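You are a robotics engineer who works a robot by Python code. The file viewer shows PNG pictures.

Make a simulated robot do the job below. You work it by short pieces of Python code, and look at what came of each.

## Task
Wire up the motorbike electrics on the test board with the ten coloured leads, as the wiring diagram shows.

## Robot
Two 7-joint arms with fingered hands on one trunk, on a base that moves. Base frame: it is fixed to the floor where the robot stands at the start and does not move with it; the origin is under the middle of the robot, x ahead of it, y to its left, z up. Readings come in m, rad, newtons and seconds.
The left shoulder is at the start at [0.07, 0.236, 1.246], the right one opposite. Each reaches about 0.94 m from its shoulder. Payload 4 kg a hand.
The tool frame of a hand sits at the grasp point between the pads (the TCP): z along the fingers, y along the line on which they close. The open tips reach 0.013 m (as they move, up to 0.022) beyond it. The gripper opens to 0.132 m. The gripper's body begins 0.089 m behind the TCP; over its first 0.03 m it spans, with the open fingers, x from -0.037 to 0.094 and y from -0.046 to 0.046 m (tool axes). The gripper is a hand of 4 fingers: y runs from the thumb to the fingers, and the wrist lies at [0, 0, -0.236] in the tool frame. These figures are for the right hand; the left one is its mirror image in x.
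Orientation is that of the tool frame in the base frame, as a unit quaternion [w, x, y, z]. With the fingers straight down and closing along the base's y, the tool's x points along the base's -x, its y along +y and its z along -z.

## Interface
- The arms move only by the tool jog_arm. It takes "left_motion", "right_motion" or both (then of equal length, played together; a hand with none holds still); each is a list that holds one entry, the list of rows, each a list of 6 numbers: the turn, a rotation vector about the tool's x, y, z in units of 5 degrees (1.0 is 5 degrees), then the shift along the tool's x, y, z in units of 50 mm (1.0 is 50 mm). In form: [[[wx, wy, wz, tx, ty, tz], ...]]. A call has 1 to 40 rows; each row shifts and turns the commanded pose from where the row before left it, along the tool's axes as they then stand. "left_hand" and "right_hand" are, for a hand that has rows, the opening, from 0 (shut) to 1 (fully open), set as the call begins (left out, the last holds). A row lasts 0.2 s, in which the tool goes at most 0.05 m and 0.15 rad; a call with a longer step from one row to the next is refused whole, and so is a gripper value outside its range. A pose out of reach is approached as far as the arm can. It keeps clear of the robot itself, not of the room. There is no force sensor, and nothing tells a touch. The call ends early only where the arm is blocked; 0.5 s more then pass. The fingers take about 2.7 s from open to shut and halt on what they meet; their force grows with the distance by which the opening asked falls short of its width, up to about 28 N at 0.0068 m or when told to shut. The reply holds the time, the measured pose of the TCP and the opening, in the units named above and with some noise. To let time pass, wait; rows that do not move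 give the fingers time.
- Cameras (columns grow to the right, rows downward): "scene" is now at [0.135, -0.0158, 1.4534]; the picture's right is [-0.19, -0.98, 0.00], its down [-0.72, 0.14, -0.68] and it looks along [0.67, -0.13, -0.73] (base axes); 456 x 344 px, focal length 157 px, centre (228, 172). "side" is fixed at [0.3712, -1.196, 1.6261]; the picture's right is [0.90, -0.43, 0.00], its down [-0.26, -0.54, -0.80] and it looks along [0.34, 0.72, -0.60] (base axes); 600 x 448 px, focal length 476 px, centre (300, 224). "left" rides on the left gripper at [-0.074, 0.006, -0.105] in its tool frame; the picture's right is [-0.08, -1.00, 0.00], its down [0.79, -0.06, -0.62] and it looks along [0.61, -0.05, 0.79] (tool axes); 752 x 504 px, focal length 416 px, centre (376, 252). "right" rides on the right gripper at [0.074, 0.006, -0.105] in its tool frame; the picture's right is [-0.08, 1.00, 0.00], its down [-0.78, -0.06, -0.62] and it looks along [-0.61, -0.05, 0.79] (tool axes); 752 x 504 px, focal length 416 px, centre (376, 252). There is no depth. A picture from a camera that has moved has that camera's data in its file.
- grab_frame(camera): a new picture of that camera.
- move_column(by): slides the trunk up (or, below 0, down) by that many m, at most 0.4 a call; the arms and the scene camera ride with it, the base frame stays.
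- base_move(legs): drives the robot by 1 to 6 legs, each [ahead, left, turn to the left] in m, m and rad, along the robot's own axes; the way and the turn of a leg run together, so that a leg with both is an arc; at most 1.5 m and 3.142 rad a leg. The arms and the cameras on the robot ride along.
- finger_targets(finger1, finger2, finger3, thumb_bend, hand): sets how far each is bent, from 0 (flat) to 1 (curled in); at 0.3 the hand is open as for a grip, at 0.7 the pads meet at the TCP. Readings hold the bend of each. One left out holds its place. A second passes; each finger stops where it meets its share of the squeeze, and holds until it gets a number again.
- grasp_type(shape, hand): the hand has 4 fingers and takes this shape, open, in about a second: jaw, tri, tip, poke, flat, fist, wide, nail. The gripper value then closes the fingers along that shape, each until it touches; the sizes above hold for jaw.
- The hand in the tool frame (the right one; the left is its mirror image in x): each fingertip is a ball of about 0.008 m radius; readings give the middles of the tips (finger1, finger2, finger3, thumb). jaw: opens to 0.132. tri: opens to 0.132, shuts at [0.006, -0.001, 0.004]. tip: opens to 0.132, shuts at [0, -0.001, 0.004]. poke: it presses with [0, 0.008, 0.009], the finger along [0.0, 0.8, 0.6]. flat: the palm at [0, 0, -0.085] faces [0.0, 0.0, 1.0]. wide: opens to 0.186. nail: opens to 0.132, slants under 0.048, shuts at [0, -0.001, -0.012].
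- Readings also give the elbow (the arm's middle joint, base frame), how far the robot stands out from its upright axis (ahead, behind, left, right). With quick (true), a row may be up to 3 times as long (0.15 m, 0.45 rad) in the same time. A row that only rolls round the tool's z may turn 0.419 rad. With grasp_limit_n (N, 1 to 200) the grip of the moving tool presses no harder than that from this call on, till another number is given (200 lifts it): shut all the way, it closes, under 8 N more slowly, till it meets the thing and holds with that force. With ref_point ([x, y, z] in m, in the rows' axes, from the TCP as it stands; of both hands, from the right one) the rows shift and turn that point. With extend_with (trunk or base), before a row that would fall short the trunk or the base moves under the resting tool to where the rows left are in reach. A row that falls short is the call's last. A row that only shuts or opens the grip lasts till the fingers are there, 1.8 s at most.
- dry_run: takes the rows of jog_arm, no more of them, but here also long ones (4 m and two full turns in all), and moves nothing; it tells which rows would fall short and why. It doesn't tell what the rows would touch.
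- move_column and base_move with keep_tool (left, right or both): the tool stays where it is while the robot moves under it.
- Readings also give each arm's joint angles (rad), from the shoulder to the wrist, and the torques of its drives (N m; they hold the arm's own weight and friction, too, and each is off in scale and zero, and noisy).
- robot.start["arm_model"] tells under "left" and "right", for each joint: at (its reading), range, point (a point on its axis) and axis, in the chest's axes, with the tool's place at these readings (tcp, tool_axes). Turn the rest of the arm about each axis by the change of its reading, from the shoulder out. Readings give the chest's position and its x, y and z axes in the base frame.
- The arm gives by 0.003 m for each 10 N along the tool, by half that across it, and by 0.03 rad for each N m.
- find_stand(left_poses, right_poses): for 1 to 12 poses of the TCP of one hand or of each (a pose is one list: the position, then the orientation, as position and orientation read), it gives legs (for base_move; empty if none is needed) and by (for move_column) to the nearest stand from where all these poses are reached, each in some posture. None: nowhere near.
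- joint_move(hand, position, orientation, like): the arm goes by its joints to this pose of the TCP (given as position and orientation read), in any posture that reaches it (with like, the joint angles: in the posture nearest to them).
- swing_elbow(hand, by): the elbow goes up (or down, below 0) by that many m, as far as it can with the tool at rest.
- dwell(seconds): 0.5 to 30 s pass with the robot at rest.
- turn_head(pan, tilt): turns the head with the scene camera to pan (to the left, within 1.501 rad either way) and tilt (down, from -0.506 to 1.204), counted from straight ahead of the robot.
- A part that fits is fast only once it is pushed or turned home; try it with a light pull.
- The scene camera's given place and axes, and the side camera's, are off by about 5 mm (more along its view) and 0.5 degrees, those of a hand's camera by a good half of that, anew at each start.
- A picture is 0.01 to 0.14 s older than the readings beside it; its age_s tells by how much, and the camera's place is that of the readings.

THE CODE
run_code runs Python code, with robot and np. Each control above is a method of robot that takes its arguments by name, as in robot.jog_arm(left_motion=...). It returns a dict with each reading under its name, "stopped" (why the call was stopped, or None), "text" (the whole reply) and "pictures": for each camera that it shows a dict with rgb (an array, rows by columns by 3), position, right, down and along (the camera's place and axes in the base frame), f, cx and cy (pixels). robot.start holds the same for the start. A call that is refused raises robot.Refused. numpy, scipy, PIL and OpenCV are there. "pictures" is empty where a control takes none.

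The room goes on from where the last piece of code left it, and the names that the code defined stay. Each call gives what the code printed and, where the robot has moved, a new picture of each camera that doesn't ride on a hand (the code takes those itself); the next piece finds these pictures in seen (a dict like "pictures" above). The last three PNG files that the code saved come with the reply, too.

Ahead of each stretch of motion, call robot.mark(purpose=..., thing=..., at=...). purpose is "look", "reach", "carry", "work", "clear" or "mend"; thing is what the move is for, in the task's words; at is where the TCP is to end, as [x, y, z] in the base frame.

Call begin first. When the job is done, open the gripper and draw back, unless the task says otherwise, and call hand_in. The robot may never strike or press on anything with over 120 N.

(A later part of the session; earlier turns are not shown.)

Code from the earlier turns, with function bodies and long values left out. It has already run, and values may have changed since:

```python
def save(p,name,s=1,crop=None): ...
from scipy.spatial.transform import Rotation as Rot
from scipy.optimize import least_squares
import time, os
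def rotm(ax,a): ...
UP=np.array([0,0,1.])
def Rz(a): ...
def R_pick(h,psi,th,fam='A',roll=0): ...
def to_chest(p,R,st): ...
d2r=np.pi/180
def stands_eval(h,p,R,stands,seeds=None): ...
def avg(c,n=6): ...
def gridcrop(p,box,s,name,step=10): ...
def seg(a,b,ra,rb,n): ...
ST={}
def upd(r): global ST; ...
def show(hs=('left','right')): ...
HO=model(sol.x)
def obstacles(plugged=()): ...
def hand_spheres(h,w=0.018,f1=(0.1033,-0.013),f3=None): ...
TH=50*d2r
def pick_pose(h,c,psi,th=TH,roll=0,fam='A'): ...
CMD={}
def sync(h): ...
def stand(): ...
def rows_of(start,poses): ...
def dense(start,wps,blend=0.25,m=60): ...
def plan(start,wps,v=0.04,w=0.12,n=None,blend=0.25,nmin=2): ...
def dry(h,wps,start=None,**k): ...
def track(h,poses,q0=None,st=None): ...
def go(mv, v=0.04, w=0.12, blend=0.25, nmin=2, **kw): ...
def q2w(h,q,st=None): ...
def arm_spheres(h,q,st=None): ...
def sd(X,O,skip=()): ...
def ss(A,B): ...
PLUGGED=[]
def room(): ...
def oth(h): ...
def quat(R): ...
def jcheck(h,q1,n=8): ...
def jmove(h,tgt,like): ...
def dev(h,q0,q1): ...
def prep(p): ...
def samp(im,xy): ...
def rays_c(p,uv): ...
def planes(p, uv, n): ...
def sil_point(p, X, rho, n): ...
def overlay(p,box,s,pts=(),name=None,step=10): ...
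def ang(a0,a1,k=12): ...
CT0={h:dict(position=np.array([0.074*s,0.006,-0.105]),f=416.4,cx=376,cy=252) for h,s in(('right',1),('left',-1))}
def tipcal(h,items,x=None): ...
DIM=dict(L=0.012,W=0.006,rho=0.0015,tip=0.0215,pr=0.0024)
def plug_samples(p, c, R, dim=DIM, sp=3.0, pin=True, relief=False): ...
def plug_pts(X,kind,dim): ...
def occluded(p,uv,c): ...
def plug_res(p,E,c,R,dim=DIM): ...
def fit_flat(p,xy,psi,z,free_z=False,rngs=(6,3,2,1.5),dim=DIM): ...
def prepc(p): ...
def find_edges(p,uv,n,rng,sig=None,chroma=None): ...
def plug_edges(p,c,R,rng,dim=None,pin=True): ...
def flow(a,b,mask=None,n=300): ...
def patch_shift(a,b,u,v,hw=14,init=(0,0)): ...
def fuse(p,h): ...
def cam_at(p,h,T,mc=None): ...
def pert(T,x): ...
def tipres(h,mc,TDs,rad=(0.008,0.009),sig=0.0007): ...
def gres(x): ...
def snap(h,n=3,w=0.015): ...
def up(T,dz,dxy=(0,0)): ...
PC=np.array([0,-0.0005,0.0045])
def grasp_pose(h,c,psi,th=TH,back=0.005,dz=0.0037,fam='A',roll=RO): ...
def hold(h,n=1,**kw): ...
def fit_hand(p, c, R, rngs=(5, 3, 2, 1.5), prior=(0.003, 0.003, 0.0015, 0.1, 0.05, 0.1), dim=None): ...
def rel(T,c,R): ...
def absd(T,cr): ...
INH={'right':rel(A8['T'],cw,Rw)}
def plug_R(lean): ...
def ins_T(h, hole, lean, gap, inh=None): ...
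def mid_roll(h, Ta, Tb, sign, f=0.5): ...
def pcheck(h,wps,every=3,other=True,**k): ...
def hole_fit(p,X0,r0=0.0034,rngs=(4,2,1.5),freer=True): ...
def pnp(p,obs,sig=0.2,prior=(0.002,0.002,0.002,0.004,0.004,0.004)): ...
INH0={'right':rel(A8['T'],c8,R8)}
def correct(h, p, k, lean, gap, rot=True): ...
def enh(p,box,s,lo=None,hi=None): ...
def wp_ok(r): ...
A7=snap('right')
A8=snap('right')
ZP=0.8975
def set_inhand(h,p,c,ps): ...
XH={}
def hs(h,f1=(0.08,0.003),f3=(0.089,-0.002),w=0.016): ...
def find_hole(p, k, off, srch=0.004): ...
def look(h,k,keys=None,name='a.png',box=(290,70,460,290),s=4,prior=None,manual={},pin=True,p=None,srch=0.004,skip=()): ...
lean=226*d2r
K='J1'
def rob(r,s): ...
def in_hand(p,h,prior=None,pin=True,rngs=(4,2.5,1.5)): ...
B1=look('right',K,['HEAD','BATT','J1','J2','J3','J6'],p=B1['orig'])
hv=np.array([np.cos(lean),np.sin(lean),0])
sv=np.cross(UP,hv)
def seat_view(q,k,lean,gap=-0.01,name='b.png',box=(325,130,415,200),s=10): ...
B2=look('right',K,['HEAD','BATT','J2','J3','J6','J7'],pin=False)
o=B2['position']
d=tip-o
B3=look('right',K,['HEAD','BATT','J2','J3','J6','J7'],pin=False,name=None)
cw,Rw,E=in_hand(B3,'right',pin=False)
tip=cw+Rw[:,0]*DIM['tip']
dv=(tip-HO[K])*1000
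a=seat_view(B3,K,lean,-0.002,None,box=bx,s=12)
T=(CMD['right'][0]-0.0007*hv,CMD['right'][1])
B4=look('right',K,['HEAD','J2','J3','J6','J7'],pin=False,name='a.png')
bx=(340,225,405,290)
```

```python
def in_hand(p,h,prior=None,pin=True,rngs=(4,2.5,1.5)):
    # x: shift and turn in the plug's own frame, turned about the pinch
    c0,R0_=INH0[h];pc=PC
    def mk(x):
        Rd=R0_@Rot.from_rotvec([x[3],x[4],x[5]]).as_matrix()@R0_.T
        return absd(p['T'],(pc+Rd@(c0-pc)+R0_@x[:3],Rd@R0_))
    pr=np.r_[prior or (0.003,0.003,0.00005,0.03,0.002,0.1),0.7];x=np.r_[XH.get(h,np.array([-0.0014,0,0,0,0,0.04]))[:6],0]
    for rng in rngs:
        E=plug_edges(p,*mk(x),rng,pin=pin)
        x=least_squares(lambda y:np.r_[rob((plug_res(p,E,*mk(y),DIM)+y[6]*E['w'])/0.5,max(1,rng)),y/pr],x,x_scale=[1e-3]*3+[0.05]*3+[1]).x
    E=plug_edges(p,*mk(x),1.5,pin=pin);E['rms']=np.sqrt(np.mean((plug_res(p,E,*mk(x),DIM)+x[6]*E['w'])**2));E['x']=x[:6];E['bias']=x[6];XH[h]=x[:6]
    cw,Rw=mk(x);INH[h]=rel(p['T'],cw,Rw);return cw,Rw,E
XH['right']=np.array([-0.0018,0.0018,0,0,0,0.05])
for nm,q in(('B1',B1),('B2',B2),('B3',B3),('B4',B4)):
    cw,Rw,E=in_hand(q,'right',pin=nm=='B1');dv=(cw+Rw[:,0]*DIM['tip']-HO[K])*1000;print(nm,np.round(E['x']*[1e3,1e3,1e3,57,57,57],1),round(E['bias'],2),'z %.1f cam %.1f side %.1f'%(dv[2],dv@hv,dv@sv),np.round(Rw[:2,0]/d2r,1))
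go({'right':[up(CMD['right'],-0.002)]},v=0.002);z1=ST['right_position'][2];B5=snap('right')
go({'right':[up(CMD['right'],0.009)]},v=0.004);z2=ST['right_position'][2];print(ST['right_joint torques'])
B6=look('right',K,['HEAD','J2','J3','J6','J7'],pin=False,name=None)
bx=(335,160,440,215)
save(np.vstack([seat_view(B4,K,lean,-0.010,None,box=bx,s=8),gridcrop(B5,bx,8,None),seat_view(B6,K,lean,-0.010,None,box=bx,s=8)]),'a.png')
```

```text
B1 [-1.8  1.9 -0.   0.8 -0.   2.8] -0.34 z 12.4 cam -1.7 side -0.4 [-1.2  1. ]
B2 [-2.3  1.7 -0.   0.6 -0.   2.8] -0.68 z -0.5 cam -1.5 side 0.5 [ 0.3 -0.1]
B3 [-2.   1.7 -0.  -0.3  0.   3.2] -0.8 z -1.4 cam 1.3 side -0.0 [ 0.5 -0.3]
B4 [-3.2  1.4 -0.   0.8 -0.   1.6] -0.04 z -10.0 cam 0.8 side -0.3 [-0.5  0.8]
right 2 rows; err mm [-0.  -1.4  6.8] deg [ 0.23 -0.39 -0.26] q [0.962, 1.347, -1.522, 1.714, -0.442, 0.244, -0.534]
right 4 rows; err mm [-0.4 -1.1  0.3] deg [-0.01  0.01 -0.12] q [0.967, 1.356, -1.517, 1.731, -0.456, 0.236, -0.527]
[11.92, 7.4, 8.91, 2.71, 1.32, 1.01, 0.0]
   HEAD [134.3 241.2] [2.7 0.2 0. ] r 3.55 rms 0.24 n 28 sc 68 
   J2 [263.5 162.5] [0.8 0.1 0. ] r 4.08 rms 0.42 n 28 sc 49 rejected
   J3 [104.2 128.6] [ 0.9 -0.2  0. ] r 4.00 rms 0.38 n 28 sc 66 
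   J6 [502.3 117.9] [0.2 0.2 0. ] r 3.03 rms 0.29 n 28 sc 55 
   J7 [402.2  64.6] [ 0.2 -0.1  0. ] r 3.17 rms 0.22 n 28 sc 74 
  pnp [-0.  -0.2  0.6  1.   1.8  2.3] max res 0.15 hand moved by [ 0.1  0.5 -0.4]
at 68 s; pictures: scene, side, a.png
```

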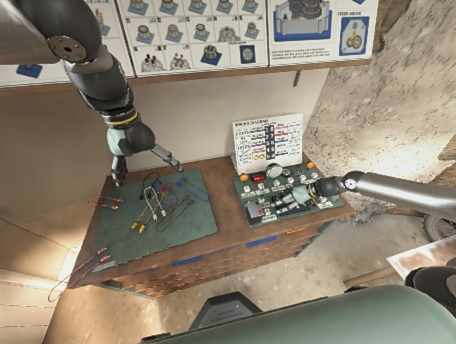

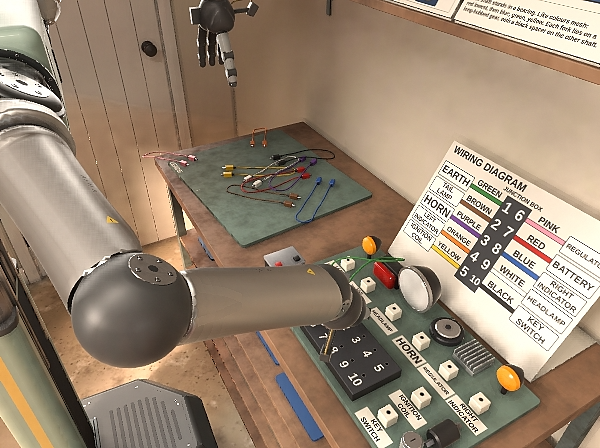

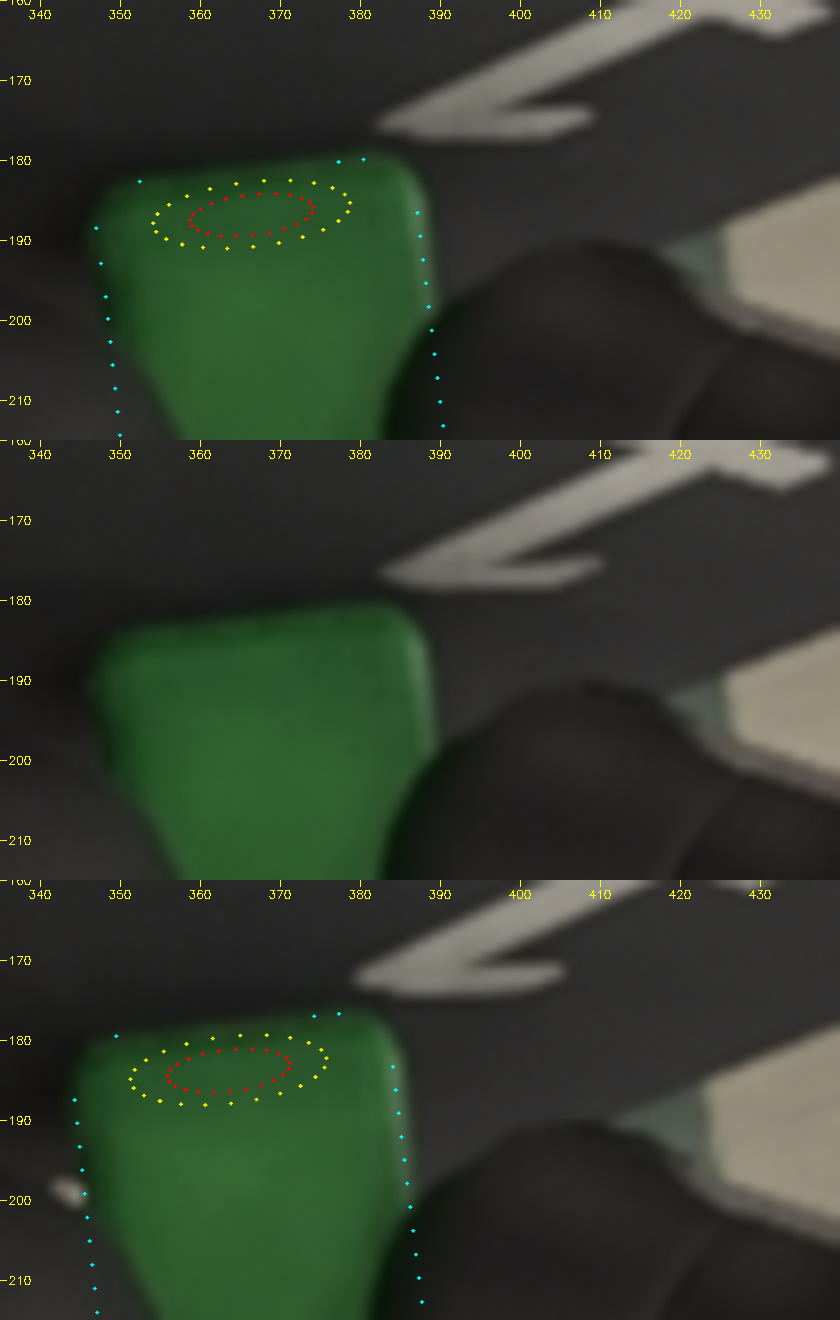

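```python
def release(h,k,lean,thing,back=0.04,rise=0.07,op=0.18):
    hv=np.array([np.cos(lean),np.sin(lean),0]);T=CMD[h]
    robot.mark(purpose='clear',thing=thing,at=[float(x) for x in T[0]+back*hv+[0,0,rise]])
    hold(h,1,**{h+'_hand':op})
    go({h:[(T[0]+0.012*hv+[0,0,0.016],T[1]),(T[0]+back*hv+[0,0,rise],T[1])]},v=0.025)
    if k not in PLUGGED:PLUGGED.append(k)
release('right','J1',lean,'green lead, plug in hole 1')
B9=snap('right');save(B9,'a.png',1.5)
def inh_nom(h,th=TH,back=0.005):
    R=R_pick(h,0,th,'A',3.5*d2r);sg=1 if h=='right' else -1
    return PC+R.T@np.array([back,0,-0.0035]),R.T@Rz(sg*3*d2r)
NEXT={'brown':('J2','TAIL'),'purple':('J3','HORN'),'orange':('J4','LIND'),'yellow':('J5','COIL'),'pink':('J6','REG'),'red':('J7','BATT'),'blue':('J8','RIND'),'white':('J9','HEAD'),'black':('J10','KEY')}
LEANS={'right':np.arange(165,286,5),'left':np.arange(80,201,5)}
def both_spheres(h):
    return np.r_[hand_spheres(h,0.014,(0.078,0.004),(0.078,0.004)),hand_spheres(h,0.0185,(0.1,-0.01),(0.1,-0.01))]
OA=obstacles(list(HO));KEYS=list(HO);TAB={}
def table(h,k,a,inh=None):
    T=ins_T(h,HO[k],a*d2r,-0.010,inh or inh_nom(h));S=both_spheres(h);X=np.c_[S[:,:3]@T[1].T+T[0],S[:,3]]
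    cam=T[0]+T[1]@CT0[h]['position']+[0,0,0.010];los=np.array(seg(HO[k]+0.1*(cam-HO[k]),cam,0.002,0.002,14))
    base=sd(X,{n:v for n,v in OA.items() if n[0] not in 'pr' or n[1:] not in HO},skip=('s'+k,))[0]
    return base,np.array([9 if j==k else min(sd(X,{j:OA['p'+j]})[0],sd(X,{j:OA['r'+j]})[0]+0.002,sd(los,{j:OA['p'+j]})[0]+0.002) for j in KEYS])
t=time.time()
for h in LEANS:
    for k in KEYS:
        L=[table(h,k,a) for a in LEANS[h]];TAB[h,k]=(np.array([l[0] for l in L]),np.array([l[1] for l in L]))
print(time.time()-t)
def best_lean(h,k,pl,cap=0.006):
    b,m=TAB[h,k];idx=[KEYS.index(j) for j in pl];c=np.minimum(b+0.002,m[:,idx].min(1));i=np.minimum(c,0.02).argmax();return c[i],LEANS[h][i],c
for h in LEANS:
    print(h,' '.join('%3d'%a for a in LEANS[h][::2]))
    for k in KEYS:
        if k not in PLUGGED:print('%5s'%k,' '.join('%3d'%(1000*min(x,0.05)) for x in best_lean(h,k,PLUGGED)[2][::2]),'| all:',np.round(best_lean(h,k,[j for j in KEYS if j!=k])[:2],4))
```

```text
right 5 rows; err mm [ 0.4 -1.4 -0.5] deg [-0.01  0.01 -0.12] q [1.026, 1.538, -1.443, 1.869, -0.572, 0.298, -0.501]
4.12281346321106
right 165 175 185 195 205 215 225 235 245 255 265 275 285
 LIND -12 -18 -20  -3  18  16   9   0   0   2  -2  -7 -17 | all: [  0.0127 220.    ]
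 TAIL   0   0  11   5   1  -4  -7 -12   0  -9 -11 -13 -17 | all: [  0.0035 200.    ]
 HEAD   0   0  11  15   8  -1  -9  -5   0  -9 -16 -22 -27 | all: [  0.0085 205.    ]
 HORN   0   0  11  19  14  11   4   0   0   0   0   0  -7 | all: [  0.007 205.   ]
  REG   0   0  11  22  14  11   4   4   4   0   0   0   2 | all: [  0.007 205.   ]
 RIND   0   0  11  19   9   1   0  -3 -10 -16 -16  -6 -12 | all: [  0.0018 230.    ]
 BATT -29 -25 -22 -22 -22 -12   0   7  15  24  23  18  13 | all: [  0.021 255.   ]
 COIL   0   0   0   0   0   1   8   8   0   0   0   0  -7 | all: [  0.0013 270.    ]
  KEY   0   0   0   2   6   6   8   9  13  15  19  23  18 | all: [  0.0211 270.    ]
   J2  -6  -6  -1   2   1   0   0   0   0   0   0   0   0 | all: [  0. 255.]
   J3  -8   0  -1  -1   0   0   0   0   0   0   0   0   0 | all: [  0. 255.]
   J4 -11   0   0   0   0   0   0   0   0   0   0   0   0 | all: [  0. 255.]
   J5   0   0   0   0   0   0   0   0   0   0   0   2   9 | all: [  0.0051 280.    ]
   J6   0   0   6   9   9   9   9   9   9   9   7   2   0 | all: [  0.0051 250.    ]
   J7   9   9   9   7   8   9   9   9   9   9   9   9   9 | all: [  0.0051 250.    ]
   J8   0   0   0   0   8   9   9   9   9   9   9   9   9 | all: [  0.0051 250.    ]
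   J9   0   0   0   0   8   9   9   9   9   9   9   9   9 | all: [  0.0051 250.    ]
  J10   0   0   0   0   8   9   9   9   9   9   9   9   9 | all: [  0.0092 220.    ]
left  80  90 100 110 120 130 140 150 160 170 180 190 200
 LIND -12  -7  -1   0   4   6  -3  -9 -10 -12 -20 -16   0 | all: [  0.0065 130.    ]
 TAIL   0 -11  -8  -6   0   0 -13 -11 -12   7  13   1   0 | all: [  0.0057 185.    ]
 HEAD -27 -23 -17 -10  -1   0   3  10  13  22  13   1   0 | all: [  0.0057 165.    ]
 HORN -15 -16 -13 -10  -1   0   3  12  13  14  13   1   0 | all: [  0.008 155.   ]
  REG -20   2  12   6   0   0   2  -3  -4  -4   4   1   0 | all: [  0.0028 110.    ]
 RIND -12  -7  -1 -14 -16 -10  -4   2  10  17  22  21  21 | all: [  0.0212 180.    ]
 BATT -15 -10  -2 -10 -15 -16 -16 -18 -18 -17 -16 -14  -8 | all: [ -0.0024 100.    ]
 COIL   7  13   1   0   0   7   0 -12 -10  -4 -10 -10  -8 | all: [  0.0016 100.    ]
  KEY  22  29  31  31  31  30  27  18  12  11   6  -5  -7 | all: [  0.0243 115.    ]
   J2   0  -2  -2   0   0   0  -4  -7  -9  -8  -7  -3   0 | all: [  0. 115.]
   J3   0   0   0   0   0   0   0   0   0   0   0   0   0 | all: [  0. 110.]
   J4   0   0   0   0   0   0   0   0   0   6   9   9   9 | all: [  0. 110.]
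   J5   0   0   0   0   0   0   8   9   1   0   7   9   2 | all: [  0.0017 200.    ]
   J6 -11 -14 -13 -15  -8   9   9   9   9   0   0   0   0 | all: [  0.0092 130.    ]
   J7  -1  -3  -3   0   6   9   9   9   9   0   0   0   0 | all: [  0.0047 120.    ]
   J8   9   9   9   9   9   9   9   9   9   0   0   0   0 | all: [  0.0047 120.    ]
   J9   9   9   9   9   9   9   9   9   9   7   9   9   9 | all: [  0.0047 120.    ]
  J10   5   9   9   9   9   9   9   9   9   9   8   0   0 | all: [  0.0047 120.    ]
at 72 s; pictures: scene, side, a.png
```

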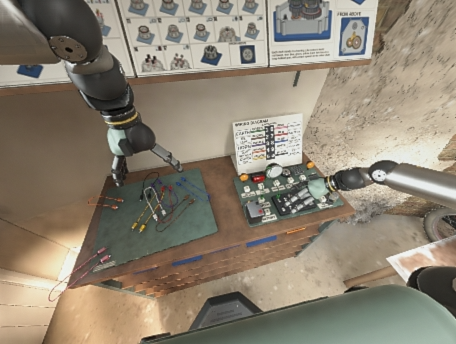

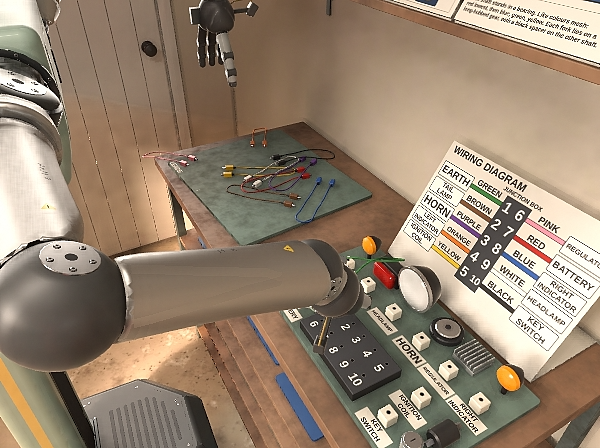

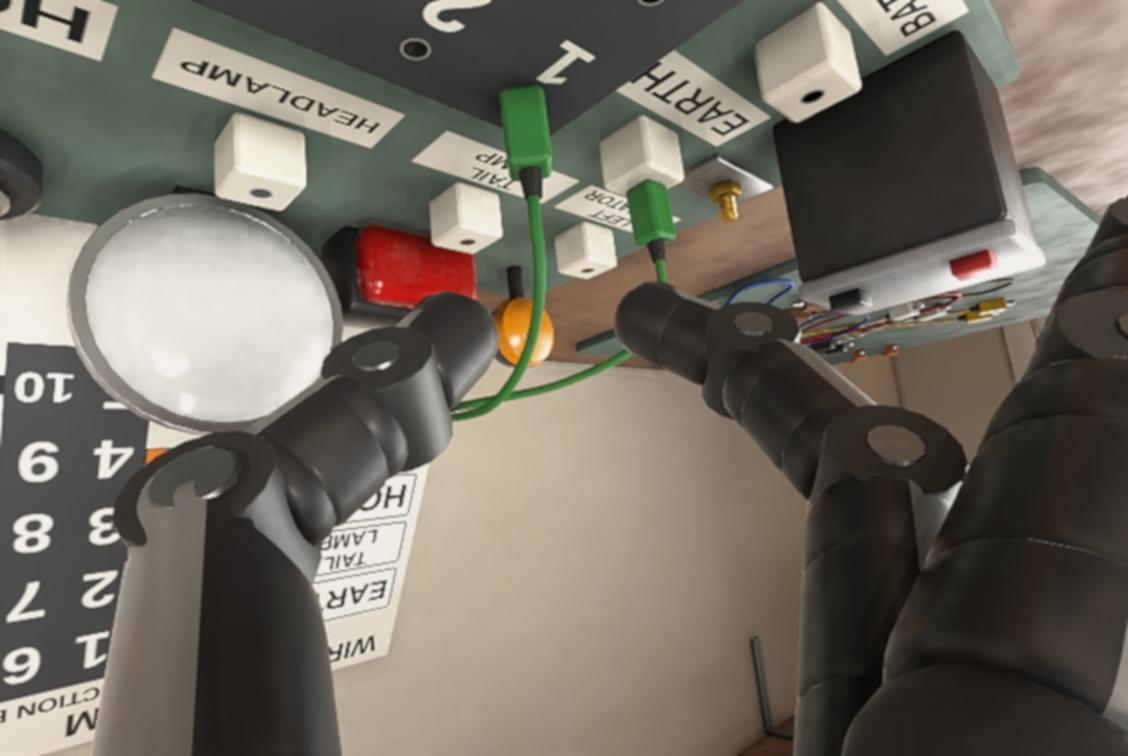

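```python
def stand_search(reqs,bxs=(0.1,0.15,0.2,0.25),bys=np.arange(-0.9,0.41,0.1),hds=(-30,-15,0,15,30),czs=None,top=8,pen=0.15):
    cur=stand();czs=czs or (cur[3],)
    st=[(bx-by*0.057-0.017,by,hd*d2r,cz) for bx in bxs for by in bys for hd in hds for cz in czs]
    R_=[stands_eval(h,*T,st) for h,T in reqs];s=np.min([r[0] for r in R_],0)
    cost=np.array([np.hypot(a[0]-cur[0],a[1]-cur[1])+0.4*abs(a[2]-cur[2])+2*abs(a[3]-cur[3]) for a in st])
    for i in np.argsort(-(np.minimum(s,0.55)-pen*cost))[:top]:print(np.round([st[i][0],st[i][1],st[i][2]/d2r,st[i][3]],2),np.round([r[0][i] for r in R_],2),*[np.round(r[1][i],1) for r in R_[:2]])
def grasp_pose(h,c,psi,th=TH,back=0.0075,dz=0.0035,fam='A',roll=3.6*d2r,z=None):
    R=R_pick(h,psi,th,fam,roll);d=np.array([np.cos(psi),np.sin(psi),0]);return np.array([c[0],c[1],(z or ZP)+dz])-back*d-R@PC,R
g=grasp_pose('right',[0.800,-0.211],-46*d2r)
stand_search([('right',g),('right',up(g,0.06))],bys=np.arange(-0.4,0.31,0.1),hds=(-45,-30,-15,0))
Ti=ins_T('right',HO['TAIL'],187*d2r,0,inh_nom('right'))
print();stand_search([('right',g),('right',Ti)],bys=np.arange(-0.4,0.31,0.1),hds=(-45,-30,-15,0))
print(ST['stands out'])
```

```text
[0.08 0.1  0.   1.37] [0.65 0.57] [ 1.   0.4 -1.3  1.1 -0.7 -1.3 -2.4] [ 0.9  0.5 -1.1  1.2 -0.9 -1.4 -2.4]
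[0.12 0.2  0.   1.37] [0.65 0.59] [ 0.9  0.7 -1.3  1.3 -0.7 -1.2 -2.3] [ 0.8  0.7 -1.   1.5 -0.9 -1.4 -2.4]
[  0.13   0.1  -15.     1.37] [0.56 0.6 ] [ 1.   0.2 -1.5  1.  -0.7 -1.3 -2.4] [ 1.   0.2 -1.3  1.2 -0.8 -1.4 -2.4]
[0.07 0.2  0.   1.37] [0.65 0.63] [ 1.   0.6 -1.4  1.1 -0.7 -1.1 -2.4] [ 1.   0.6 -1.2  1.2 -0.8 -1.2 -2.4]
[0.17 0.2  0.   1.37] [0.66 0.54] [ 0.8  0.8 -1.2  1.5 -0.7 -1.3 -2.3] [ 0.6  0.8 -0.8  1.7 -0.9 -1.5 -2.4]
[0.22 0.3  0.   1.37] [0.68 0.61] [ 0.1  0.3 -0.1  1.6  0.8 -1.   1.7] [ 0.6  1.1 -0.9  1.8 -0.8 -1.2 -2.4]
[0.17 0.3  0.   1.37] [0.67 0.61] [ 0.2  0.3 -0.1  1.4  0.7 -0.9  1.7] [ 0.2  0.4 -0.2  1.6  0.9 -1.1  1.7]
[  0.17   0.2  -15.     1.37] [0.65 0.6 ] [ 1.   0.5 -1.5  1.3 -0.7 -1.2 -2.4] [ 1.   0.5 -1.2  1.4 -0.9 -1.3 -2.4]

[0.18 0.1  0.   1.37] [0.45 0.47] [ 0.7  0.6 -1.1  1.5 -0.7 -1.6 -2.4] [ 1.2  1.  -1.7  0.5 -0.4  0.7 -0.3]
[  0.18  -0.   -15.     1.37] [0.45 0.65] [ 0.9  0.1 -1.4  1.2 -0.6 -1.6 -2.4] [ 0.8  0.3  0.6  0.7 -0.8 -1.  -1.8]
[ 0.08 -0.    0.    1.37] [0.58 0.43] [ 0.9  0.2 -1.3  1.  -0.7 -1.4 -2.4] [ 0.9  0.5  0.8  0.5 -0.4 -1.  -2.2]
[ 0.13 -0.    0.    1.37] [0.42 0.62] [ 0.8  0.3 -1.2  1.3 -0.7 -1.6 -2.4] [ 0.7  0.4  0.9  0.7 -0.9 -1.1 -1.8]
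[  0.23   0.1  -15.     1.37] [0.46 0.44] [ 0.8  0.4 -1.3  1.5 -0.7 -1.5 -2.4] [ 1.3  0.7 -1.9  0.5 -0.4  0.7 -0.2]
[ 0.09 -0.1   0.    1.37] [0.38 0.63] [ 1.  -0.  -1.3  0.8 -0.6 -1.5 -2.4] [ 0.6  0.3  0.6  0.9 -0.8 -1.  -1.6]
[ 0.14 -0.1   0.    1.37] [0.36 0.62] [ 0.8  0.1 -1.2  1.1 -0.6 -1.7 -2.4] [ 0.5  0.9 -0.5  1.2 -0.8 -0.2 -0.5]
[0.23 0.1  0.   1.37] [0.36 0.64] [ 0.6  0.7 -1.1  1.7 -0.6 -1.6 -2.5] [ 0.8  1.2 -0.9  0.7 -0.8  0.4 -0.7]
[0.565, 0.288, 0.458, 0.647]
at 72 s; pictures: none, as the robot has not moved
```

```python
def simulate(h,start,q0,wps,st,label='',**k):
    ps=plan(start,wps,**k);tr=track(h,ps,q0,st);O=room()
    cl=[sd(arm_spheres(h,q,st),O) for q,e,m in tr];i=np.argmin([c[0] for c in cl[1:-2]] or [0])+1
    print(label,len(ps),'rows err %.4f margin %.2f'%(max(t[1] for t in tr),min(t[2] for t in tr)),'room',cl[min(i,len(cl)-1)],'q',np.round(tr[-1][0],2));return tr[-1][0]
def shifted(T,st0,st1):
    p,R=to_chest(T[0],T[1],st0);Rb=Rz(st1[2]);return Rb@p+[st1[0],st1[1],st1[3]],Rb@R
cur=stand()
for st in[(0.18,0.0,0,cur[3]),(0.16,-0.05,0,cur[3]),(0.19,0.05,0,cur[3])]:
    print(st)
    T0=shifted(up(CMD['right'],0.06),cur,st);q=track('right',[T0],None,st)[0][0]
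    pre=up(g,0.05)
    q=simulate('right',T0,q,[(np.array([0.76,-0.25,1.05]),mid_roll('right',T0,pre,-1,0.6)),pre,g],st,'pick')
    Ti=ins_T('right',HO['TAIL'],190*d2r,0.01,inh_nom('right'))
    q=simulate('right',g,q,[up(g,0.05),(np.array([0.8,-0.42,1.05]),mid_roll('right',g,Ti,1,0.6)),up(Ti,0.07),Ti],st,'tail')
    g2=grasp_pose('right',[0.81,-0.24],90*d2r)
    q=simulate('right',Ti,q,[up(Ti,0.1),(np.array([0.8,-0.4,1.07]),mid_roll('right',Ti,g2,1,0.6)),up(g2,0.05),g2],st,'pick2')
    Tj=ins_T('right',HO['J2'],255*d2r,0.01,inh_nom('right'))
    q=simulate('right',g2,q,[up(g2,0.05),(np.array([0.74,-0.45,1.08]),mid_roll('right',g2,Tj,-1,0.5)),up(Tj,0.1),Tj],st,'J2')
```

```text
(0.18, 0.0, 0, 1.3744)
pick 21 rows err 0.0000 margin 0.06 room (np.float64(0.0386), 'mat') q [ 1.45 -0.01 -2.34  1.27 -1.39 -0.58 -0.84]
tail 26 rows err 0.0000 margin 0.03 room (np.float64(0.0361), 'mat') q [ 1.22  1.23 -1.71  1.11 -0.41  0.32 -0.16]
pick2 23 rows err 0.0000 margin 0.43 room (np.float64(0.0391), 'head') q [ 1.21  0.59 -1.82  0.65 -0.79  1.01  1.84]
J2 29 rows err 0.0993 margin 0.02 room (np.float64(0.0402), 'rJ1') q [ 0.98  0.9  -2.12  0.05  0.    1.69 -0.69]
(0.16, -0.05, 0, 1.3744)
pick 21 rows err 0.0000 margin 0.06 room (np.float64(0.0386), 'mat') q [ 1.4  -0.13 -2.3   1.05 -1.39 -0.54 -0.95]
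tail 26 rows err 0.0000 margin 0.02 room (np.float64(0.0361), 'mat') q [ 1.24  1.2  -1.71  1.21 -0.42  0.21 -0.1 ]
pick2 23 rows err 0.0000 margin 0.47 room (np.float64(0.0391), 'head') q [ 1.21  0.5  -1.79  0.6  -0.77  0.97  1.9 ]
J2 29 rows err 0.0745 margin 0.02 room (np.float64(0.0364), 'rJ1') q [ 1.25  0.99 -2.36  0.45  0.03  1.46 -0.63]
(0.19, 0.05, 0, 1.3744)
pick 21 rows err 0.0000 margin 0.07 room (np.float64(0.0386), 'mat') q [ 1.47  0.13 -2.34  1.4  -1.37 -0.66 -0.84]
tail 26 rows err 0.0000 margin 0.04 room (np.float64(0.0361), 'mat') q [ 1.19  1.21 -1.68  0.93 -0.44  0.47 -0.23]
pick2 23 rows err 0.0000 margin 0.37 room (np.float64(0.0391), 'head') q [ 1.22  0.61 -1.93  0.56 -0.75  1.15  1.82]
J2 29 rows err 0.1355 margin 0.02 room (np.float64(0.041), 'mat') q [ 0.91  0.96 -2.03  0.05 -0.    1.7  -0.72]
at 72 s; pictures: none, as the robot has not moved
```

```python
stB=(0.18,0.0,0.0,cur[3])
pre=up(g,0.16);Tm=shifted(pre,stB,cur);gm=shifted(g,stB,cur)
wps=[(CMD['right'][0]+[-0.02,0.0,0.08],mid_roll('right',CMD['right'],Tm,-1,0.2)),up(Tm,0.03)]
pcheck('right',wps);dry('right',wps+[gm])
Ti=ins_T('right',HO['TAIL'],190*d2r,0.01,inh_nom('right'))
dry('right',wps+[gm,up(gm,0.13),(np.array([0.80,-0.56,1.06]),mid_roll('right',gm,Ti,1,0.6)),up(Ti,0.07),Ti])
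```

```text
right 20 rows; min room (np.float64(0.0616), 'rJ1') at row 0 end (np.float64(0.1136), 'term') min other arm 0.05 ik err 0.0 margin 0.04 q end [ 2.   -0.03 -2.42  1.71 -1.38 -0.2  -0.72]
right 24 rows: every row is in reach
right 40 rows: every row is in reach
at 72 s; pictures: scene, side
```

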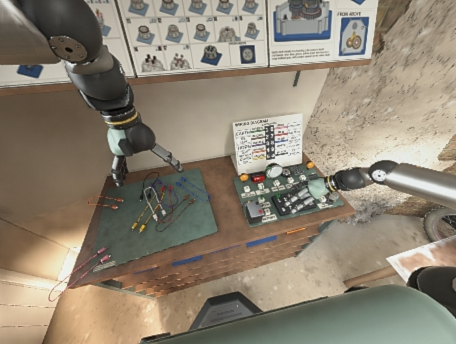

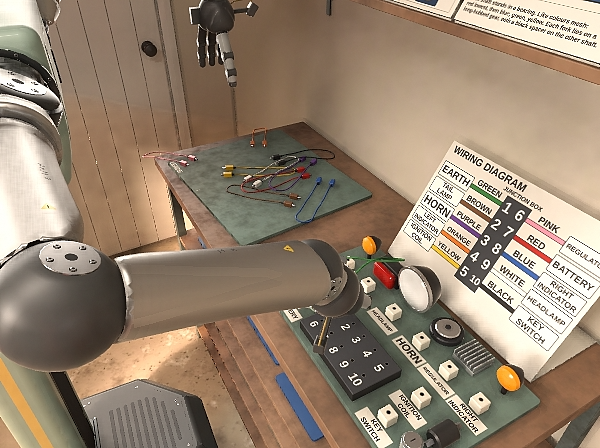

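```python
def base_to(x,y,hd=0.0,via=None,**kw):
    s0=stand();b=ST['robot x, y, heading'];legs=[];cur_=np.array(b,float)
    for tgt in([via] if via else [])+[(x,y,hd)]:
        d=Rz(-cur_[2])@[tgt[0]-cur_[0],tgt[1]-cur_[1],0];dh=tgt[2]-cur_[2]
        if abs(dh)>1e-3:d=Rz(-dh/2)@d*(dh/2)/np.sin(dh/2)
        legs.append([float(d[0]),float(d[1]),float(dh)]);cur_=np.array(tgt,float)
    r=upd(robot.base_move(legs=legs,**kw));sync('left');sync('right');print('base',ST['robot x, y, heading'],'t',ST['time_s']);return r
robot.mark(purpose='reach',thing='brown lead, first plug',at=[float(x) for x in g[0]])
Tm=shifted(up(g,0.165),stB,cur)
wps=[(CMD['right'][0]+[-0.02,0.0,0.075],mid_roll('right',CMD['right'],Tm,-1,0.2)),Tm]
go({'right':wps},w=0.14,right_hand=0.17)
base_to(0.18,0.0,0.004)
A0=snap('right');save(A0,'a.png',1.5)
pre=up(g,0.05);r=dry('right',[pre,g])
if wp_ok(r):
    go({'right':[pre]})
    A1=snap('right');c,ps,E=fit_flat(A1,[0.800,-0.211],-46*d2r,ZP,rngs=(8,5,3,2,1.5));print(c,ps/d2r,E['rms'])
    overlay(A1,(0,0,752,504),2,[(E['e'],(255,0,0))],'b.png',50)
```

```text
right 18 rows; err mm [-0.8 -0.1 -0.9] deg [-0.    0.14 -0.03] q [1.936, -0.009, -2.386, 1.695, -1.426, -0.26, -0.703]
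base [0.1778, -0.006, -0.002] t 78.8
right 6 rows: every row is in reach
right 4 rows; err mm [-2.3  2.1 -0.4] deg [ 0.01  0.19 -0.1 ] q [1.691, -0.138, -2.536, 1.475, -1.309, -0.325, -0.665]
[ 0.8024 -0.2111  0.8975] -46.48928832109321 0.6025757823458211
at 80 s; pictures: scene, side, a.png, b.png
```

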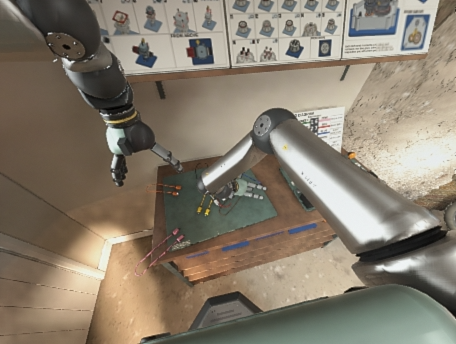

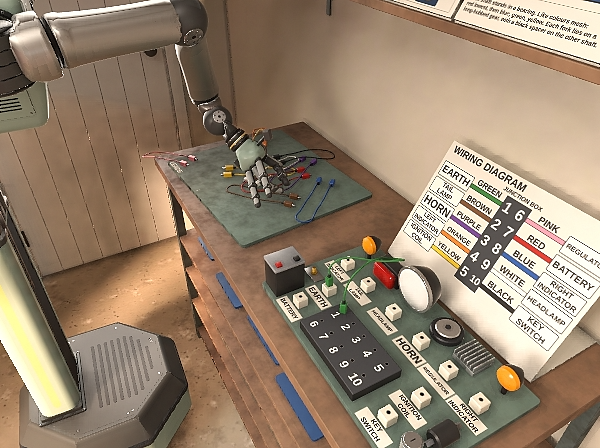

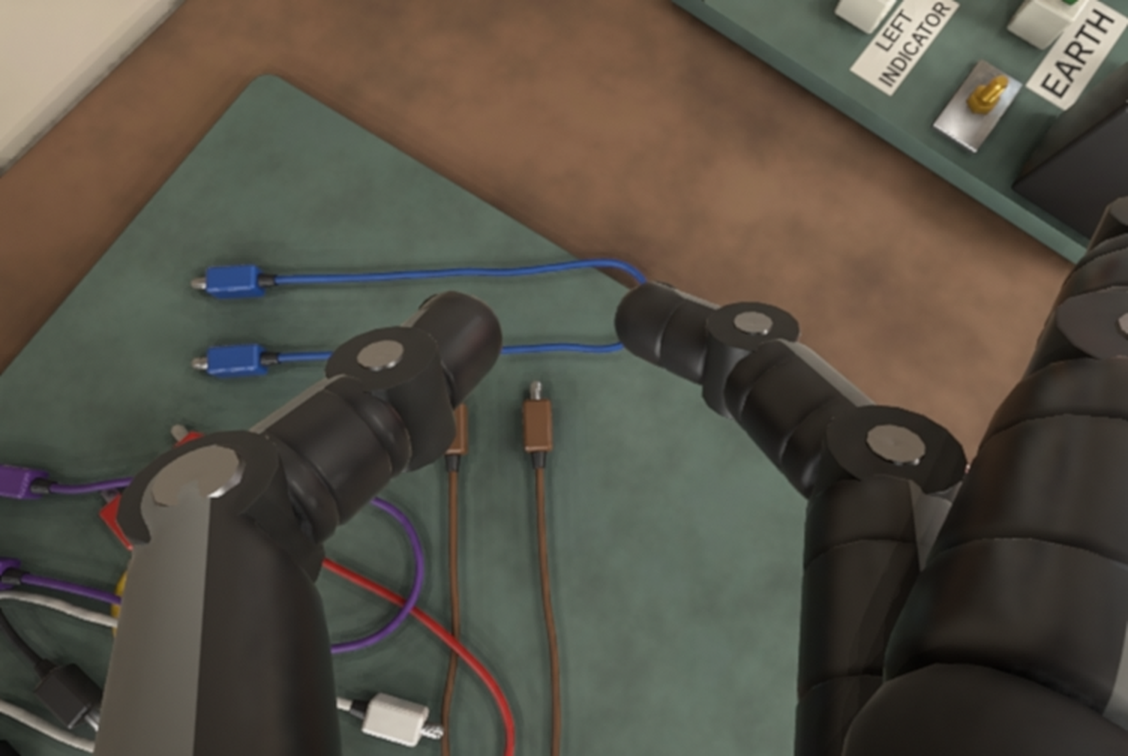

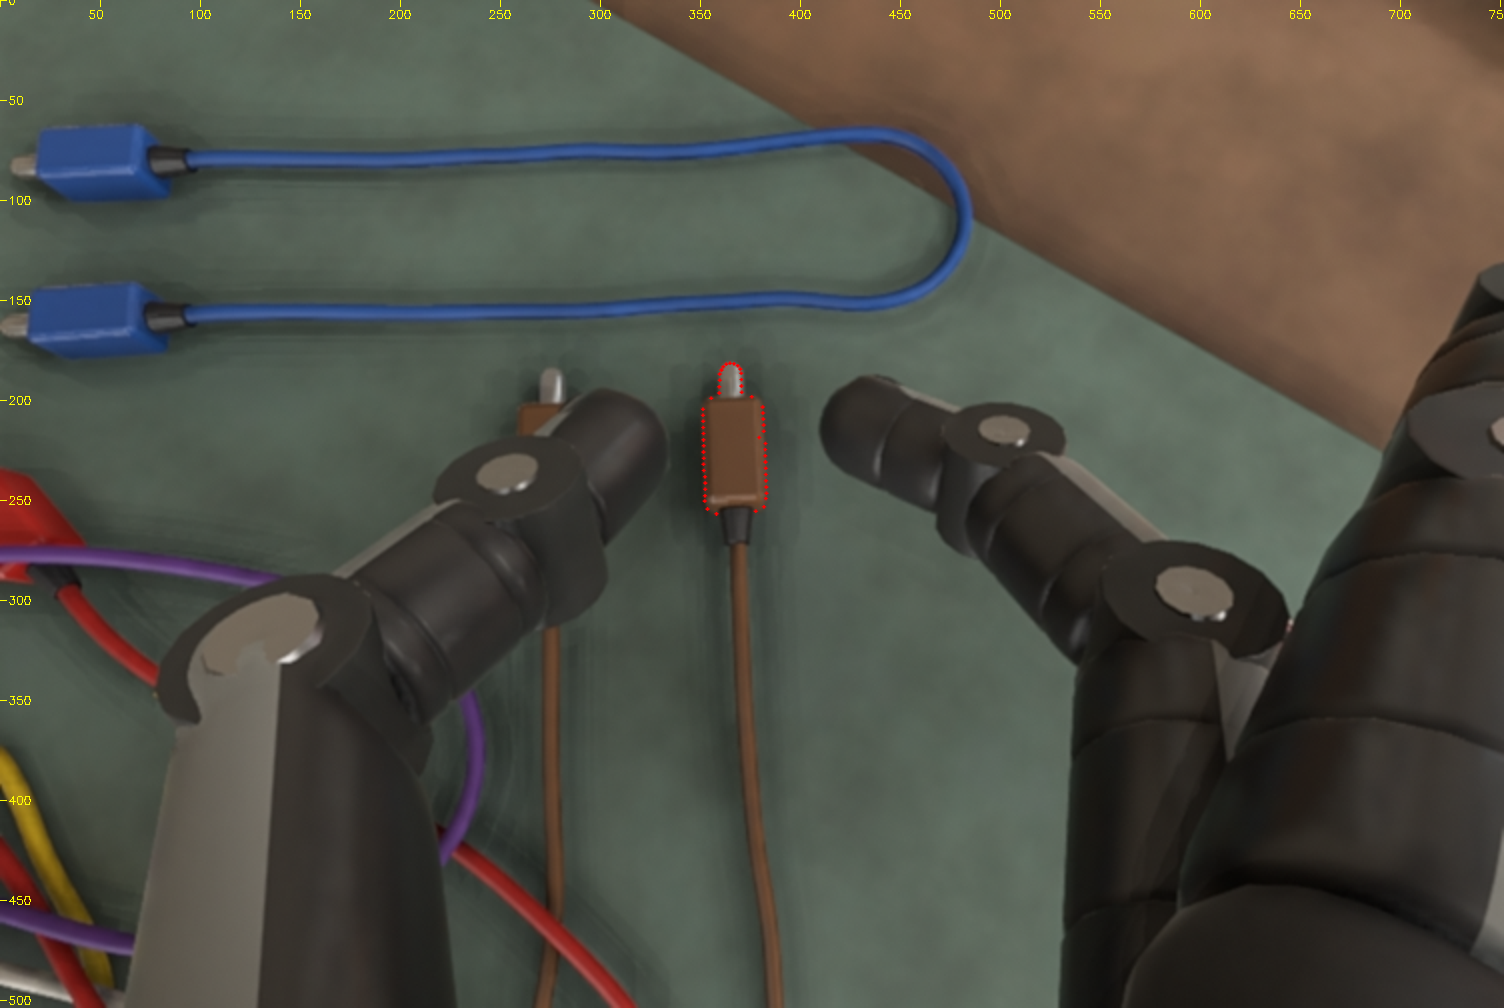

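```python
def aim(p,Td):
    Tm=p['T'];Tc=p['cmd'];return Td[0]+(Tc[0]-Tm[0]),Td[1]@Tm[1].T@Tc[1]
GR={}
def descend(h,p,c,ps,**kw):
    g=grasp_pose(h,c,ps,**kw);T=aim(p,g)
    go({h:[up(T,0.014),T]},v=0.016)
    q=snap(h);print('  at',np.round((q['T'][0]-g[0])*1000,1),'tau',ST[h+'_joint torques'])
    E=set_inhand(h,q,c,ps);XH.pop(h,None);c0,R0_=INH0[h];d=R0_.T@(PC-c0)*1000
    print('  pinch in plug frame mm',np.round(d,1),'yaw %.1f'%(np.arcsin((q['T'][1]@R0_)[:2,0]@q['T'][1][:2,1])/d2r));GR[h]=(q,E);return q,d
def close(h,name='a.png',op=0.02):
    hold(h,1,**{h+'_hand':op});q=snap(h);cw,Rw,E=in_hand(q,h,rngs=(7,4,2.5,1.5))
    print('  closed: open',ST[h+'_opening'],np.round(E['x']*[1e3,1e3,1e3,57,57,57],1),'rms %.2f bias %.2f'%(E['rms'],E['bias']))
    q0,E0=GR[h];bx=(300,120,450,300)
    save(np.hstack([overlay(q0,bx,4,[(E0['e'],(255,0,0)),(E0['uv'],(0,255,255))]),overlay(q,bx,4,[(E['e'],(255,0,0)),(E['uv'],(0,255,255))])]),name);return q
A7,d=descend('right',A1,c,ps)
if -9.3<d[0]<-5 and abs(d[1])<3 and d[2]<4.8:A8=close('right')
```

```text
right 5 rows; err mm [-0.   1.9  1.6] deg [-0.41 -0.04  0.17] q [1.513, -0.098, -2.471, 1.29, -1.333, -0.457, -0.768]
  at [ 2.2 -0.3  1.8] tau [19.14, -0.24, 3.47, -2.2, -0.81, -0.33, -0.14]
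  open fit [ 0.8033 -0.2109  0.8975] -46.3 0.61 size z 0.902
  pinch in plug frame mm [-6.3  0.6  5.3] yaw -0.1
at 82 s; pictures: scene, side
```

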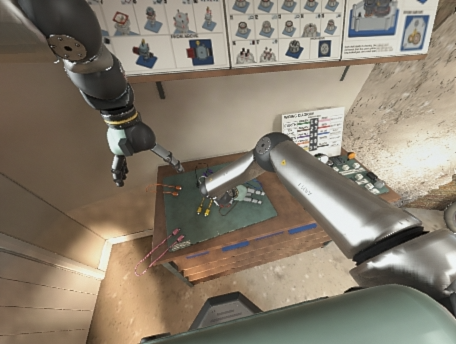

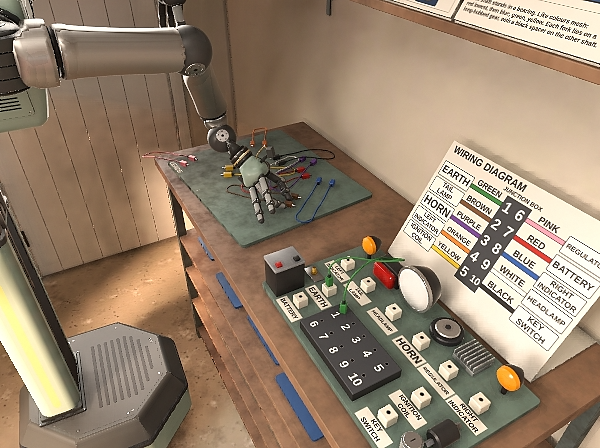

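```python
E=GR['right'][1];overlay(A7,(200,110,480,330),5,[(E['e'],(255,0,0)),(E['uv'],(0,255,255))],'a.png')
gridcrop(avg('side',4),(225,160,325,240),10,'b.png')
print(A1['T'][0],A1['tool'][0],A1['cmd'][0]);print(A7['T'][0],A7['tool'][0],A7['cmd'][0]);print(A7['tips'])
for t_,r_ in zip(A7['tips'],(8,8,8,9)):print((A7['T'][0]+A7['T'][1]@t_)[2]*1000-r_-891.3)
for k,p in(('A1',A1),('A7',A7)):print(k,q2w('right',p['q'])[0])
```

```text
[ 0.79   -0.2011  0.9537] [ 0.7899 -0.2012  0.9535] [ 0.7922 -0.2033  0.9539]
[ 0.7968 -0.2037  0.9057] [ 0.7967 -0.2037  0.9057] [ 0.7967 -0.2056  0.9041]
[[ 0.0224  0.1003 -0.0102]
 [-0.0003  0.0185  0.005 ]
 [-0.0234  0.1022 -0.0125]
 [-0.0005 -0.0212  0.0048]]
36.557105691819515
4.188993822723205
2.92779724841148
0.6170045783309206
A1 [ 0.7892 -0.2009  0.96  ]
A7 [ 0.7961 -0.2039  0.9099]
at 86 s; pictures: a.png, b.png
```

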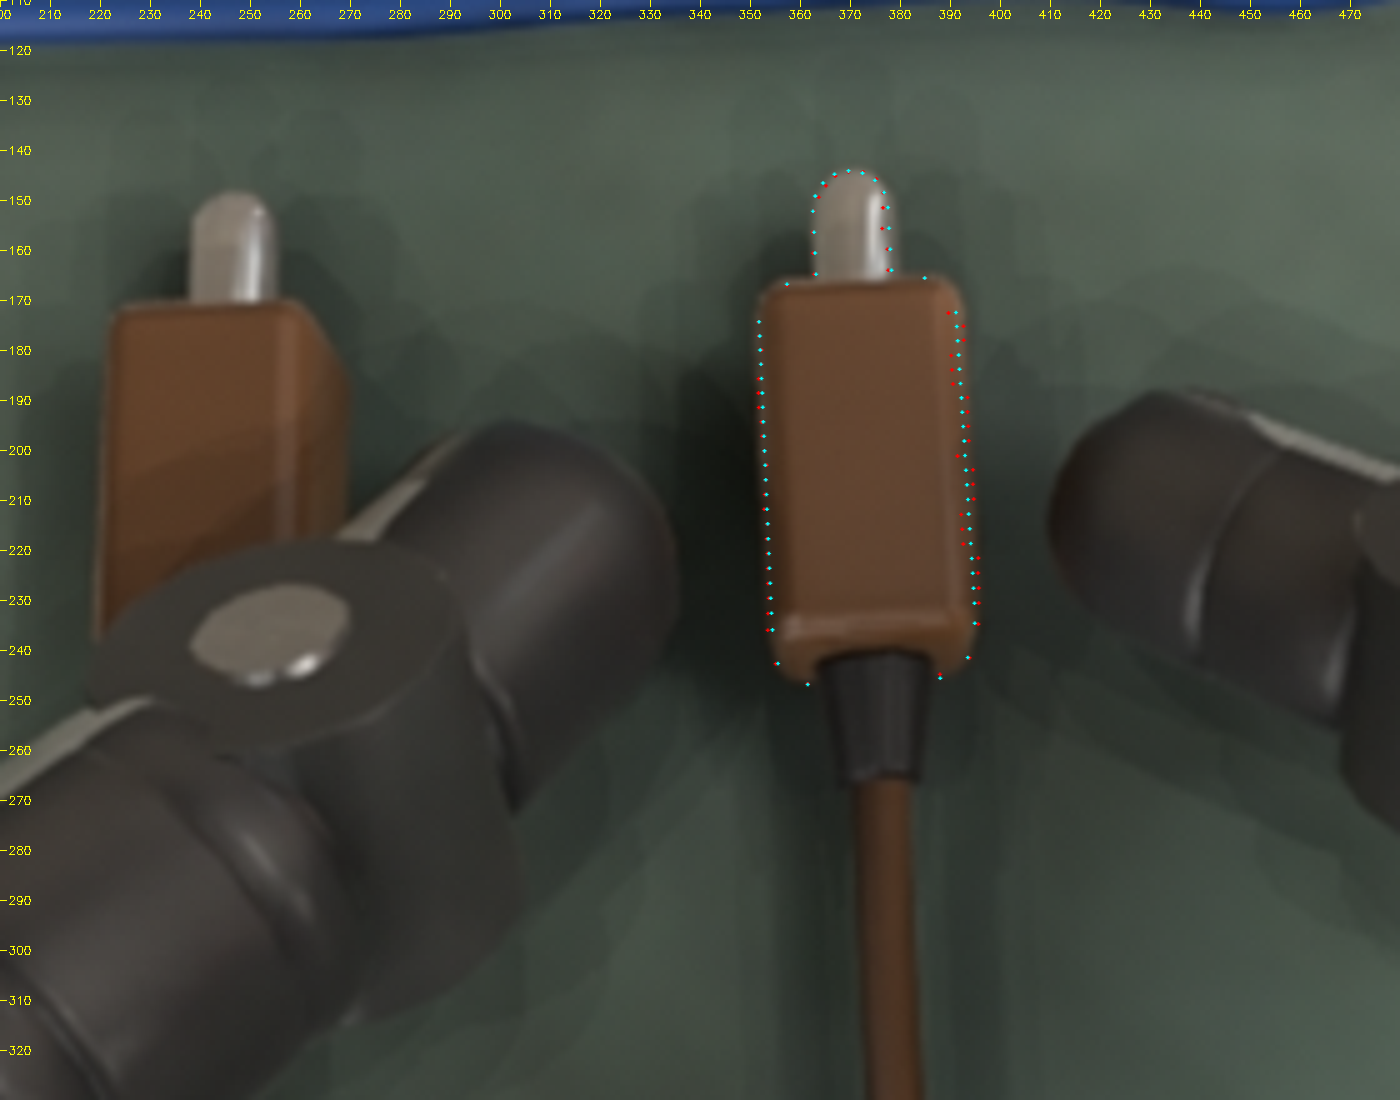

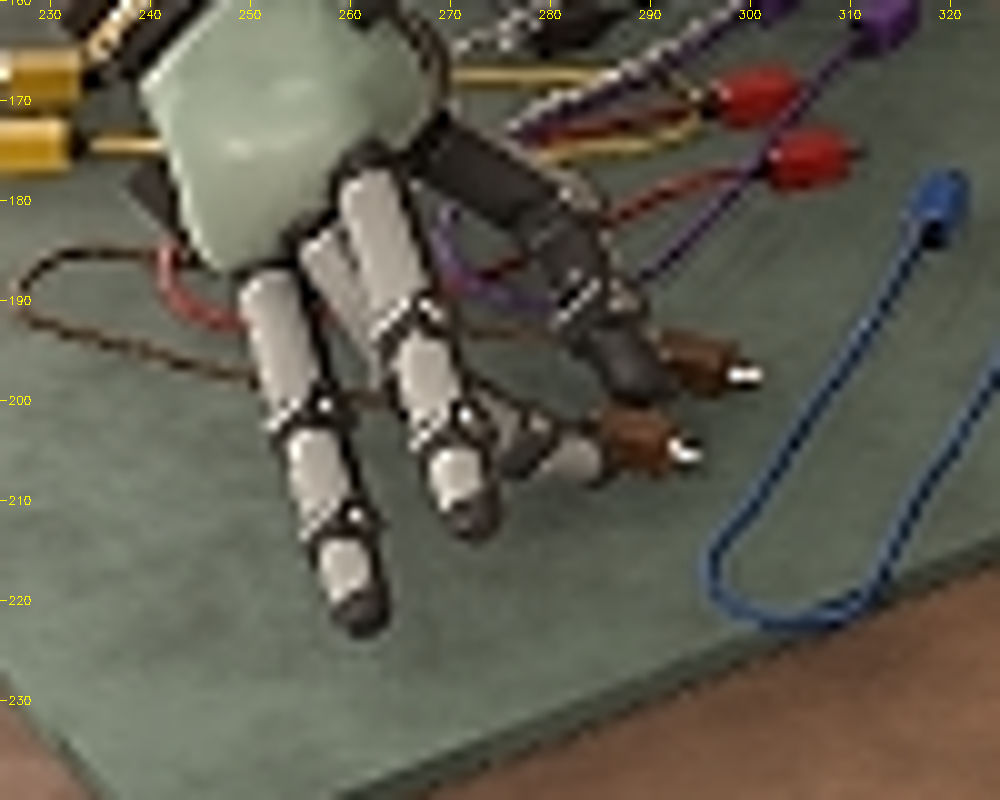

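```python
ZP=0.898
def turn_about(T,pt,ax,a):
    Rr_=rotm(ax,a);return pt+Rr_@(T[0]-pt),Rr_@T[1]
dd=np.array([np.cos(ps),np.sin(ps),0]);sg=np.sign(np.cross(dd,CMD['right'][1][:,1])@UP)
T=turn_about(CMD['right'],CMD['right'][0]+CMD['right'][1]@[0,-0.02,0.004],dd,-sg*1.0*d2r)
go({'right':[T]},nmin=1)
A7=snap('right');E=set_inhand('right',A7,c,ps);GR['right']=(A7,E);XH.pop('right',None);print(INH0['right'][1].T@(PC-INH0['right'][0])*1000)
A8=close('right')
```

```text
right 1 rows; err mm [-0.4  2.6  0.4] deg [-0.19 -0.21  0.36] q [1.515, -0.089, -2.471, 1.309, -1.325, -0.475, -0.745]
  open fit [ 0.8028 -0.2101  0.898 ] -46.3 0.54 size z 0.9013
[-6.1828  0.5145  3.3865]
  closed: open 0.0083 [-0.1  1.4 -0.   1.6  0.   1.6] rms 0.44 bias 0.47
at 92 s; pictures: scene, side, a.png
```

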